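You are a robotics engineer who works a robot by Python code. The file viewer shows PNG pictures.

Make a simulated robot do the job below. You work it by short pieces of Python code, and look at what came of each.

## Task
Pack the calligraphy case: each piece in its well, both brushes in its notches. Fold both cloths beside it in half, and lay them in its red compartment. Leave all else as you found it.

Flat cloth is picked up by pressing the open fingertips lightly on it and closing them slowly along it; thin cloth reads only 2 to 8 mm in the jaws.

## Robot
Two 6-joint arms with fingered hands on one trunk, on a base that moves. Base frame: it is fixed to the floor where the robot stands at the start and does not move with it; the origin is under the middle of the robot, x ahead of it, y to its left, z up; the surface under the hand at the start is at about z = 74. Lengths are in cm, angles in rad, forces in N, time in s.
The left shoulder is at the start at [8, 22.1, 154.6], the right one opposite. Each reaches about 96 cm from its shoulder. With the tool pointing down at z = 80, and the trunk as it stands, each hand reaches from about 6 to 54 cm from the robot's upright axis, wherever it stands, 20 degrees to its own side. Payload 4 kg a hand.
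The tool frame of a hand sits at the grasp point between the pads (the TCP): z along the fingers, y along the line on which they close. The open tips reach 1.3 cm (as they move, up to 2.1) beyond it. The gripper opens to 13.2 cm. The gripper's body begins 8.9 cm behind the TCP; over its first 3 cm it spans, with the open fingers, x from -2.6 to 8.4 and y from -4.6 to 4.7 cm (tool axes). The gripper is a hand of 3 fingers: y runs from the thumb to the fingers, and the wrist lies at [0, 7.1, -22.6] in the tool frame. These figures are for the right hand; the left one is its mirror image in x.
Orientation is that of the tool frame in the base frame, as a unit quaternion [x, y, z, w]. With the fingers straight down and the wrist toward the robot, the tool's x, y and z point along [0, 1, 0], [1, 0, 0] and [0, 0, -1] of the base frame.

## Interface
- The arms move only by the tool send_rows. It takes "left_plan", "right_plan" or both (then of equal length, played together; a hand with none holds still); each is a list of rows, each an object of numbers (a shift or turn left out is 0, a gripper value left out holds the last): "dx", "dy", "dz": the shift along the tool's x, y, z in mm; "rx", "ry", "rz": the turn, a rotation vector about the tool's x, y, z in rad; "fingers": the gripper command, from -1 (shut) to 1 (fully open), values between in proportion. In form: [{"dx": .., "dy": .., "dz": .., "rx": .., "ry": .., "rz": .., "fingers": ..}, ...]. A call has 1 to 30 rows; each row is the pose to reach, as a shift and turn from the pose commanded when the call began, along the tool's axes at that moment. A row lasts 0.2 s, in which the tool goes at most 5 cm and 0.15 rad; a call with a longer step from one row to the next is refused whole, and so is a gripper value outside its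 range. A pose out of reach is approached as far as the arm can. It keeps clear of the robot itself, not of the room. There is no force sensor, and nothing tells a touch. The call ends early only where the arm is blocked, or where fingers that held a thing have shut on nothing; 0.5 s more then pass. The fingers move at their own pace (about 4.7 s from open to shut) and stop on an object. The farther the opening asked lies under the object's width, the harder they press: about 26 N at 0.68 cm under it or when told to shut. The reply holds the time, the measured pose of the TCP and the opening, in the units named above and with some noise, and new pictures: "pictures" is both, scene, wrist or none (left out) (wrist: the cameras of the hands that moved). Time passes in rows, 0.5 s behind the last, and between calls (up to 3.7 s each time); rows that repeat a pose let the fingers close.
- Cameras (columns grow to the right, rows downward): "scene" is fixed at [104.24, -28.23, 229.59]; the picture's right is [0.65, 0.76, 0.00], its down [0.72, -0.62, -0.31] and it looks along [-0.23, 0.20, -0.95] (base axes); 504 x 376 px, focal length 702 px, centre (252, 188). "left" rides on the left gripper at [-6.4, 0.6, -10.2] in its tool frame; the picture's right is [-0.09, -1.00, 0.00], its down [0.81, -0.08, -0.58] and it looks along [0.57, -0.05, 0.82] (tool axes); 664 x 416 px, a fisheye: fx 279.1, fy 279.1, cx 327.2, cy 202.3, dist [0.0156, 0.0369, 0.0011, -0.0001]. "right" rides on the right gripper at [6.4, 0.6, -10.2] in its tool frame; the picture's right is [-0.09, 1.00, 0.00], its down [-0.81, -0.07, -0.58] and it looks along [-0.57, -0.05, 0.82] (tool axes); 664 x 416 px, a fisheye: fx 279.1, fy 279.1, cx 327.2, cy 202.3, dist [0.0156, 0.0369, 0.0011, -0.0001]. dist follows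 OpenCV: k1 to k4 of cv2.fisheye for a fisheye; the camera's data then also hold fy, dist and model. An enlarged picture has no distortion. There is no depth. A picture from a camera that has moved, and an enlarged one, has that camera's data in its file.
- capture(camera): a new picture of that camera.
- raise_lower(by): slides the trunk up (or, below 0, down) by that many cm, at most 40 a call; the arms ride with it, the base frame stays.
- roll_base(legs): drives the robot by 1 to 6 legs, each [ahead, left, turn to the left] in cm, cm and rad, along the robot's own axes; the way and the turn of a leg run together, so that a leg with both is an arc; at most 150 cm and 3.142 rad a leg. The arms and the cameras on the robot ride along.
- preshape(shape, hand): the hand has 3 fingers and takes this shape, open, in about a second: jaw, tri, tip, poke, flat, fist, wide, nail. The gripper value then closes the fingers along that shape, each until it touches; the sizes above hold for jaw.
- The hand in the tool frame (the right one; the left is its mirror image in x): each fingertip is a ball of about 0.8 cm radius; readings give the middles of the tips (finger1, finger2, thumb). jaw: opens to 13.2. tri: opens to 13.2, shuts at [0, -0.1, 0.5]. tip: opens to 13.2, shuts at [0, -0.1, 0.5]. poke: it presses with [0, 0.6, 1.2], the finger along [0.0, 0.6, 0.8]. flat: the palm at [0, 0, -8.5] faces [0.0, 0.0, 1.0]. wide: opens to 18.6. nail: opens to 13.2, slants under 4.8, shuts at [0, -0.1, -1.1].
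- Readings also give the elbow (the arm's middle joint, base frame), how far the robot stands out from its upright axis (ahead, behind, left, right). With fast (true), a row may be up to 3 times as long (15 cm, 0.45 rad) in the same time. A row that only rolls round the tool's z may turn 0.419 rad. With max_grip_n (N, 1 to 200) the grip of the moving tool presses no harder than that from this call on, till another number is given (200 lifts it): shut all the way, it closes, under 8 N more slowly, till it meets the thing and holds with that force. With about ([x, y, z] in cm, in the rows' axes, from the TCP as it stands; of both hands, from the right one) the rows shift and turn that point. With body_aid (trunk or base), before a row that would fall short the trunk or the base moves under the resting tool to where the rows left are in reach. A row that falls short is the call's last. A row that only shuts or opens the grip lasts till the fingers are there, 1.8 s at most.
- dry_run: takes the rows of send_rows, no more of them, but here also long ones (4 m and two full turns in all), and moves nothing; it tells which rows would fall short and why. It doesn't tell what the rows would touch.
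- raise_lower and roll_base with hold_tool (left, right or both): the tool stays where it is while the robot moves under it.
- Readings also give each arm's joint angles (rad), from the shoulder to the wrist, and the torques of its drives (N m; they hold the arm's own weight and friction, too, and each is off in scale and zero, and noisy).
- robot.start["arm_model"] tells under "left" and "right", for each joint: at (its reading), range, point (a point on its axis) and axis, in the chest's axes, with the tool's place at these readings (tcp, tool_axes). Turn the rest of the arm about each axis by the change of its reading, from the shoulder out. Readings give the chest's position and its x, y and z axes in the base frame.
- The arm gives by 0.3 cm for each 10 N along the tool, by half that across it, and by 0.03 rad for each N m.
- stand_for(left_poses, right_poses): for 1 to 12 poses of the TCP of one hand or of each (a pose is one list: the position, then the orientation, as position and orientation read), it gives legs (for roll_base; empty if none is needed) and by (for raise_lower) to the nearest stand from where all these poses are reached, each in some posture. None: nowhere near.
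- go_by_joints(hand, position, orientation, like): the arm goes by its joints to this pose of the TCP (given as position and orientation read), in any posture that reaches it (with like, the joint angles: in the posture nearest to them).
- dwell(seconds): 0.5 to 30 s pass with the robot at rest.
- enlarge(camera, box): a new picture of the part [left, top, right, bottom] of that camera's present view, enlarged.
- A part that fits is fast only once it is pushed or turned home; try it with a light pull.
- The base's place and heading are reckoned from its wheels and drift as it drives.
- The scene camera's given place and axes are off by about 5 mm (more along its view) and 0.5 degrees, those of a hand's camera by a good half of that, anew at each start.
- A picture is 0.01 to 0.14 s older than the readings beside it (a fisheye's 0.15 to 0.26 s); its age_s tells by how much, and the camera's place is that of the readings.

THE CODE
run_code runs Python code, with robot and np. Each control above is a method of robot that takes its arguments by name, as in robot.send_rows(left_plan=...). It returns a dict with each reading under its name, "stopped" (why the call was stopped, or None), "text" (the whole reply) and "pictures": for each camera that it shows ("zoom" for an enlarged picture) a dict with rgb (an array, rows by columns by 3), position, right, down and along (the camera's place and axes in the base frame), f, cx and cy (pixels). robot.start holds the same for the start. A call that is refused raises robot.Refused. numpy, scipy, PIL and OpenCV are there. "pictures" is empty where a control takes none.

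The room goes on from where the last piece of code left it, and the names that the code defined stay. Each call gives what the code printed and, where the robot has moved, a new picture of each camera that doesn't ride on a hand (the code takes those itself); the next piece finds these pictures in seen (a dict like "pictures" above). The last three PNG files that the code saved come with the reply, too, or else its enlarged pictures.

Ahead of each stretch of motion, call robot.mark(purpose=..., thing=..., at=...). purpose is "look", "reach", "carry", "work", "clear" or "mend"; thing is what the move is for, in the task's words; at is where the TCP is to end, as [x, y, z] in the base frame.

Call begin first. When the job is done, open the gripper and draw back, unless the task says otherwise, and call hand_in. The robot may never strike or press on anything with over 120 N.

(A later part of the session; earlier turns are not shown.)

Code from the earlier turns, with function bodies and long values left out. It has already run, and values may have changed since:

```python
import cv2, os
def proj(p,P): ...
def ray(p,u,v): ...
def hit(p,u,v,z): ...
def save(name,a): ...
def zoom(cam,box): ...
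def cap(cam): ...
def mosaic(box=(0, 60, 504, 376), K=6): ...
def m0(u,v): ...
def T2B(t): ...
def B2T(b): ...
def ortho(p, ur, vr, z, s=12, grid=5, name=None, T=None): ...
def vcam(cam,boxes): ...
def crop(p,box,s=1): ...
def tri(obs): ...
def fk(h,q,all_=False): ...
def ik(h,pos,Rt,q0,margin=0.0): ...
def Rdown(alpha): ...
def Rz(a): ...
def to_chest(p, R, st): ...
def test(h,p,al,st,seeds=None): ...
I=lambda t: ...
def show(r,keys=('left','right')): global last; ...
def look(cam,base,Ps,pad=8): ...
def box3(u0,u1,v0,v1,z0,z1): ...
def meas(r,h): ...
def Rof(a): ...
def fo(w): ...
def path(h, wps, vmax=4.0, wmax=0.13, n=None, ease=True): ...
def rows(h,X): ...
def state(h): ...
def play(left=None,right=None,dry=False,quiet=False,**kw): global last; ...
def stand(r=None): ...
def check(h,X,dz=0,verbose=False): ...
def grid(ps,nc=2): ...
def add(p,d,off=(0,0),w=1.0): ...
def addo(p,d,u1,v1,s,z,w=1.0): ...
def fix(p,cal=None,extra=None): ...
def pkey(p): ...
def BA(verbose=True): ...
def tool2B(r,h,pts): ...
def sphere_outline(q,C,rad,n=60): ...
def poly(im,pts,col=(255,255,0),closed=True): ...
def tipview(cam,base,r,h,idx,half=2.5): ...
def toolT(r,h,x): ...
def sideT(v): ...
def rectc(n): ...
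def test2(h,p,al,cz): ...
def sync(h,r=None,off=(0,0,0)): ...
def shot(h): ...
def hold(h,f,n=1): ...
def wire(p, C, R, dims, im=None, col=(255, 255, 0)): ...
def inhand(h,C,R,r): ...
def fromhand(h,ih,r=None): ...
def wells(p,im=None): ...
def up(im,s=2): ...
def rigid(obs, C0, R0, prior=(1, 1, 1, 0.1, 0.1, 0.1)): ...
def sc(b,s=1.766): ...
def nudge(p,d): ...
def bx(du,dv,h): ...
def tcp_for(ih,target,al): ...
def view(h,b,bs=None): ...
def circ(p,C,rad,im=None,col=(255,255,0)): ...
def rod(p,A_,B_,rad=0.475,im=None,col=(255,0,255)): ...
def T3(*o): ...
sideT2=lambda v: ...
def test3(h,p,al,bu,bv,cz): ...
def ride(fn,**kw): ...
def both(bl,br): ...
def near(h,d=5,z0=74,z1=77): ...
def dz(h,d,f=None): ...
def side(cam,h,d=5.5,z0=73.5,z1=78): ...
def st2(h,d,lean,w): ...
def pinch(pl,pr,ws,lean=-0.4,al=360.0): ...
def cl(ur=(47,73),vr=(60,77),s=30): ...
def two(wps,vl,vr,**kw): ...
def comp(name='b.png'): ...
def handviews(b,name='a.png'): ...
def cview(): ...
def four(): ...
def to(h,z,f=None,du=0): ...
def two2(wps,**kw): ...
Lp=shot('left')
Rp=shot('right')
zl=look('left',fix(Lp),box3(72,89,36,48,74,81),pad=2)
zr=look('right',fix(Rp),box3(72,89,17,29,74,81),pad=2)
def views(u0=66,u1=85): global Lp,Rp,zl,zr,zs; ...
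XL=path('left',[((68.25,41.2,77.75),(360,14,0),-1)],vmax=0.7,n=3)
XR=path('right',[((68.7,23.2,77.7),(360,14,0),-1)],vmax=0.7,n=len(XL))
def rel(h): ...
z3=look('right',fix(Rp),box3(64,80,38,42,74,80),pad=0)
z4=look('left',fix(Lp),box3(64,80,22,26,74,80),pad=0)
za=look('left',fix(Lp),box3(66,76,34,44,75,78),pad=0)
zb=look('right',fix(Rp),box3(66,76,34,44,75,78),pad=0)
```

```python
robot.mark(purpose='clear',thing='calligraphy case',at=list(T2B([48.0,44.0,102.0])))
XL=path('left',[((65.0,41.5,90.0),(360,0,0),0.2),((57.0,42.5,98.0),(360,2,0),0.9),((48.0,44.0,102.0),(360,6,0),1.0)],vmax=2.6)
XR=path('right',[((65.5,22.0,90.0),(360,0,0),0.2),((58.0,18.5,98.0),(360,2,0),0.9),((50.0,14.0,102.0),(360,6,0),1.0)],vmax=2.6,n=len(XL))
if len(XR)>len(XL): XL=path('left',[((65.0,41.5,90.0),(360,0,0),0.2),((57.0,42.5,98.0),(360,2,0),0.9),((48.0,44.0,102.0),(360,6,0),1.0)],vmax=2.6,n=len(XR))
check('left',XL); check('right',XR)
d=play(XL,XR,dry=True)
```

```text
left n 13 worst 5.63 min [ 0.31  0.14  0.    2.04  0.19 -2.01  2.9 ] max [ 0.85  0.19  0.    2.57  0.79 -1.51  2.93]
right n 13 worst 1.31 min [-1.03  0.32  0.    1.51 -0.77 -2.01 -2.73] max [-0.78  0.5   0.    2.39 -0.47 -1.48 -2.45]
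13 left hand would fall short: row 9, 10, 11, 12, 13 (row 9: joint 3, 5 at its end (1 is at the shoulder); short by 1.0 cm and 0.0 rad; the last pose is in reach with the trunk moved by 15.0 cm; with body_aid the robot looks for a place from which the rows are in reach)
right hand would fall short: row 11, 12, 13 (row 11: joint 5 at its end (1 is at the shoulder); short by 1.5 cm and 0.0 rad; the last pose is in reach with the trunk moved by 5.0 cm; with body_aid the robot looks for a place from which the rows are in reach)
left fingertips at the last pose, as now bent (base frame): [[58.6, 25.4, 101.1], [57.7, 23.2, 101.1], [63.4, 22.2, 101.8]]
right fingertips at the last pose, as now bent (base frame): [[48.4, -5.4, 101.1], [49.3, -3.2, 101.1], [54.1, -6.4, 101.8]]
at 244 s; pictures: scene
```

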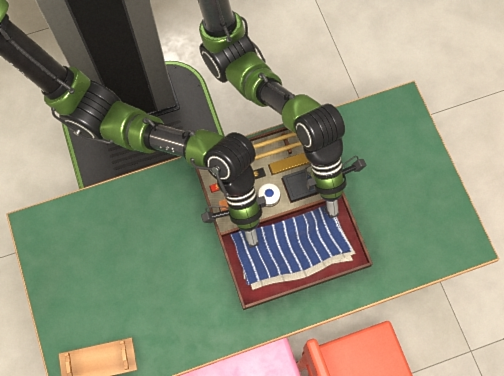

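```python
WL=[((65.5,42.0,90.0),(360,3,0),0.2),((61.5,45.0,95.5),(360,9,0),0.9),((57.0,49.0,98.0),(360,14,0),1.0)]
WR=[((66.0,21.5,90.0),(360,3,0),0.2),((62.0,17.0,95.5),(360,9,0),0.9),((57.0,11.0,98.0),(360,14,0),1.0)]
XR=path('right',WR,vmax=2.2); XL=path('left',WL,vmax=2.2,n=len(XR))
check('left',XL); check('right',XR)
d=play(XL,XR,dry=True)
if 'every row is in reach' in d['text']:
    robot.mark(purpose='clear',thing='calligraphy case',at=list(T2B([57.0,49.0,98.0])))
    r=play(XL,XR)
    s=shot('scene'); zs=look('scene',fix(s),box3(45,86,15,50,74,79),pad=3)
    save('a.png',cv2.resize(zs['rgb'],None,fx=2.2,fy=2.2,interpolation=cv2.INTER_CUBIC))
    la,ra,Lp,Rp=handviews(box3(46,68,17,48,74,79),'b.png')
```

```text
left n 13 worst 0.0 min [ 0.31  0.12  0.    2.03  0.19 -1.77  2.79] max [ 0.73  0.15  0.    2.48  0.58 -1.5   2.9 ]
right n 13 worst 0.0 min [-0.86  0.22  0.    1.51 -0.67 -1.77 -2.71] max [-0.78  0.5   0.    2.34 -0.47 -1.47 -2.45]
13 every row is in reach
left fingertips at the last pose, as now bent (base frame): [[68.9, 26.7, 96.7], [68.0, 24.5, 96.7], [73.6, 23.6, 98.1]]
right fingertips at the last pose, as now bent (base frame): [[54.0, -10.8, 96.8], [54.9, -8.6, 96.8], [59.6, -11.7, 98.3]]
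t 247.4 stopped None base [16.89, 1.5, -0.394] chest [16.72, 1.79, 127.44]
left [56.93 48.92 97.81] alpha -0.1 z [ 0.23  0.   -0.97] open 13.09 q [0.738, 0.119, 0.0, 2.491, 0.576, -1.775, 2.787] tips [[-1.18, 7.36, 0.51], [1.17, 7.36, 0.45], [-0.02, -7.44, 0.35]]
right [56.85 10.95 97.99] alpha 0.4 z [ 0.25  0.01 -0.97] open 13.16 q [-0.871, 0.208, 0.0, 2.356, -0.672, -1.763, -2.707] tips [[1.16, 7.37, 0.46], [-1.19, 7.3, 0.46], [-0.02, -7.49, 0.4]]
   err left [-0.07 -0.08 -0.19] [ 0.1   0.45 -0.05]
   err right [-0.15 -0.05 -0.01] [ 0.22 -0.5   0.45]
at 247 s; pictures: scene, a.png, b.png
```

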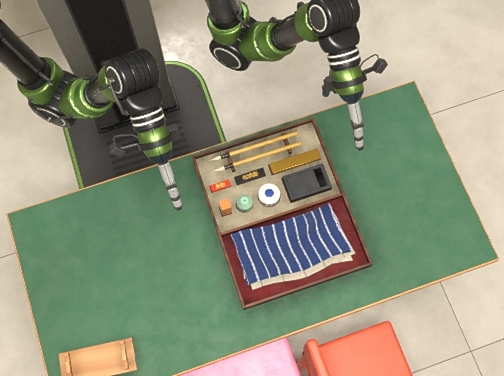

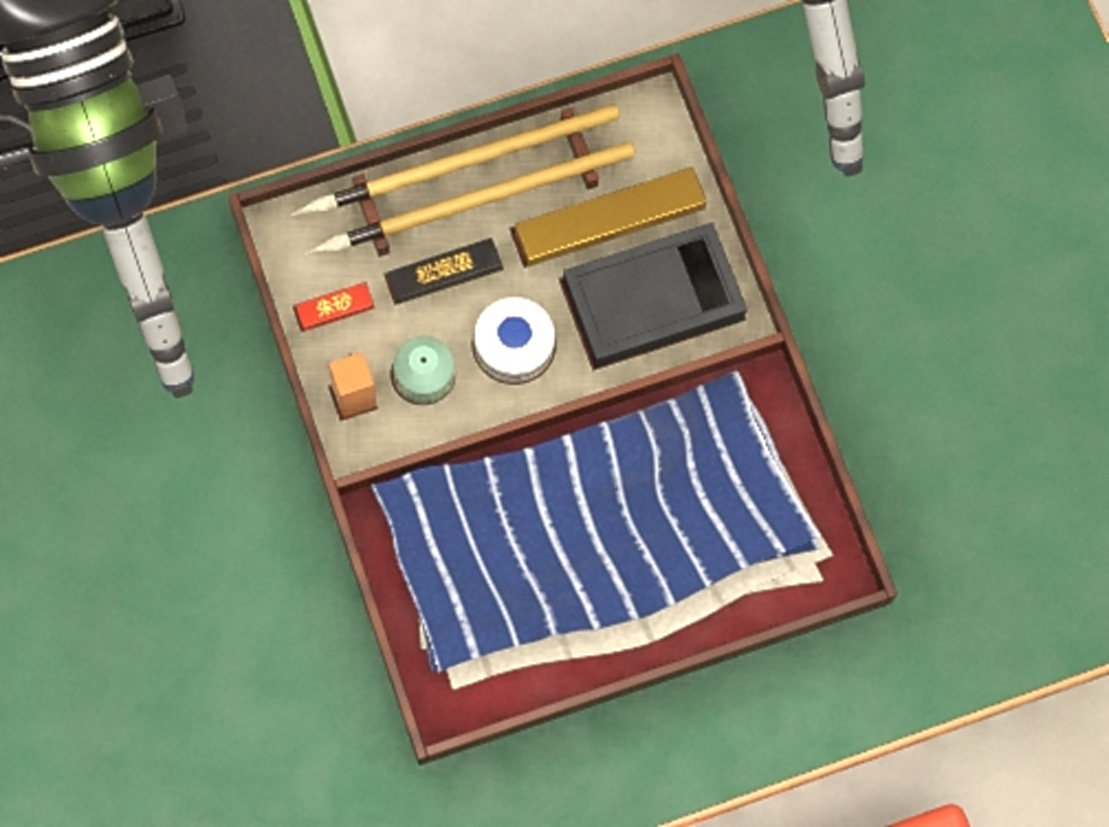

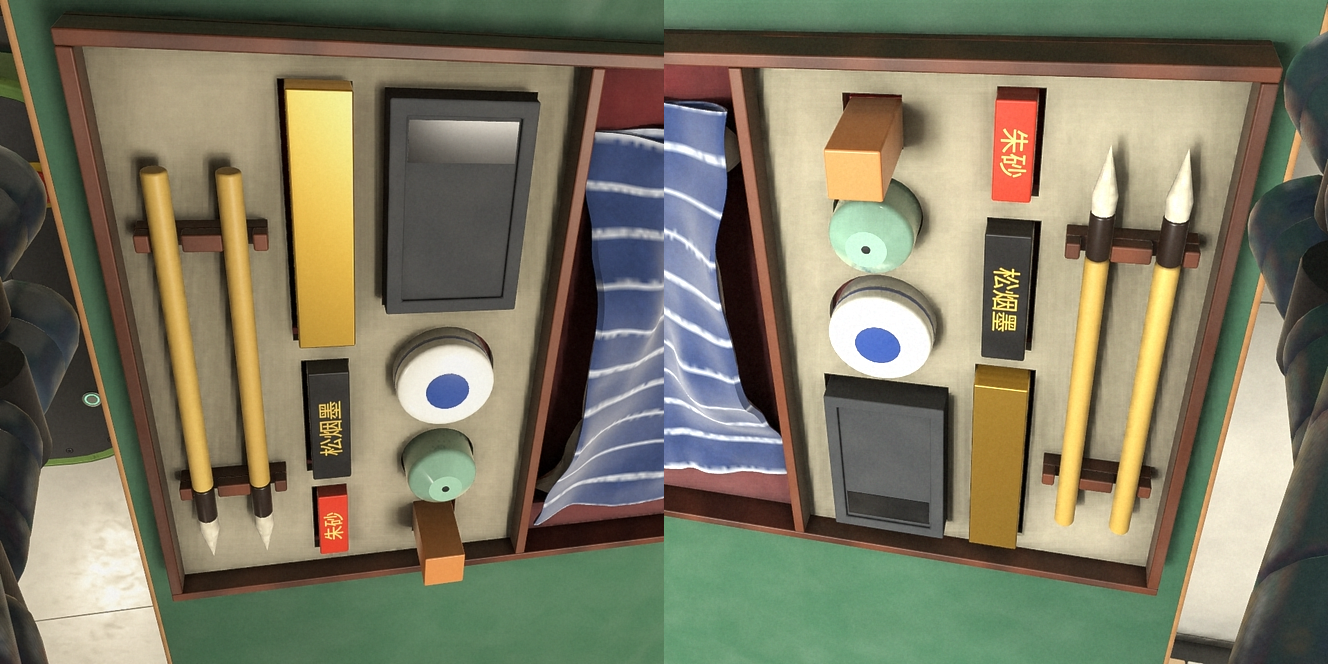

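```python
s=shot('scene'); s0=robot.start['pictures']['scene']['rgb']
save('a.png',np.hstack([cv2.resize(s0,None,fx=1.5,fy=1.5,interpolation=cv2.INTER_CUBIC),cv2.resize(s['rgb'],None,fx=1.5,fy=1.5,interpolation=cv2.INTER_CUBIC)]))
```

```text
at 247 s; pictures: a.png
```

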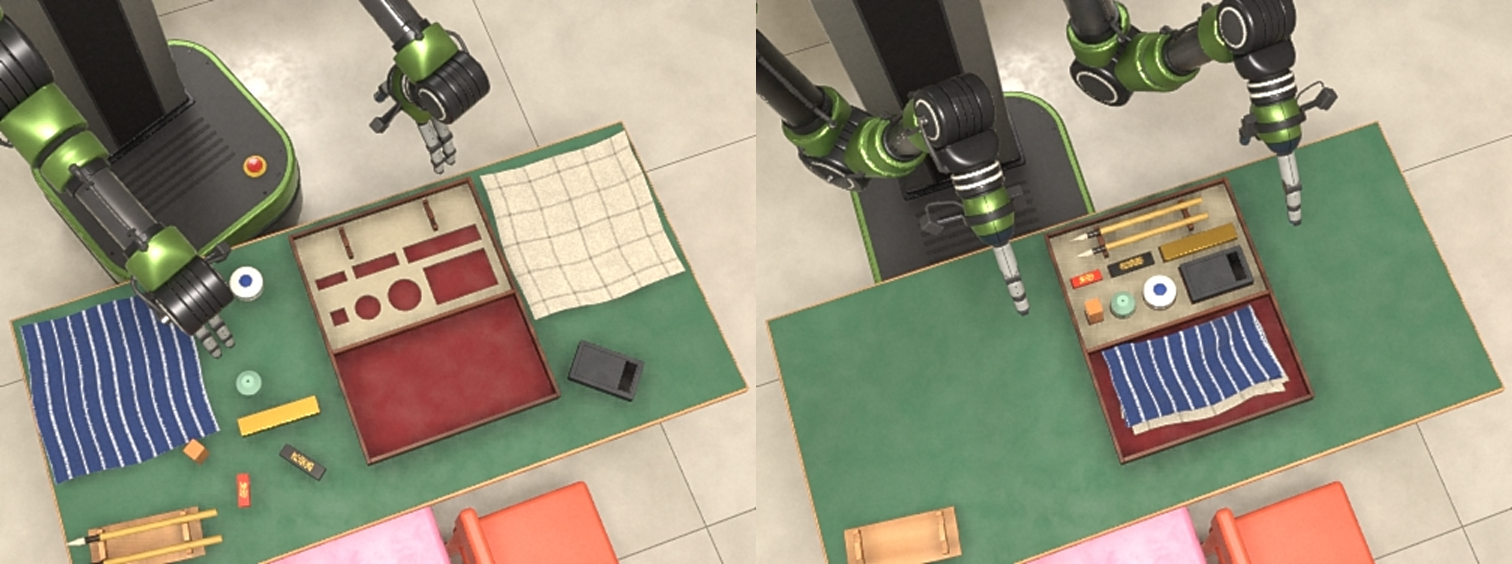

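Request:
hand_in()

```text
Handed in.
```

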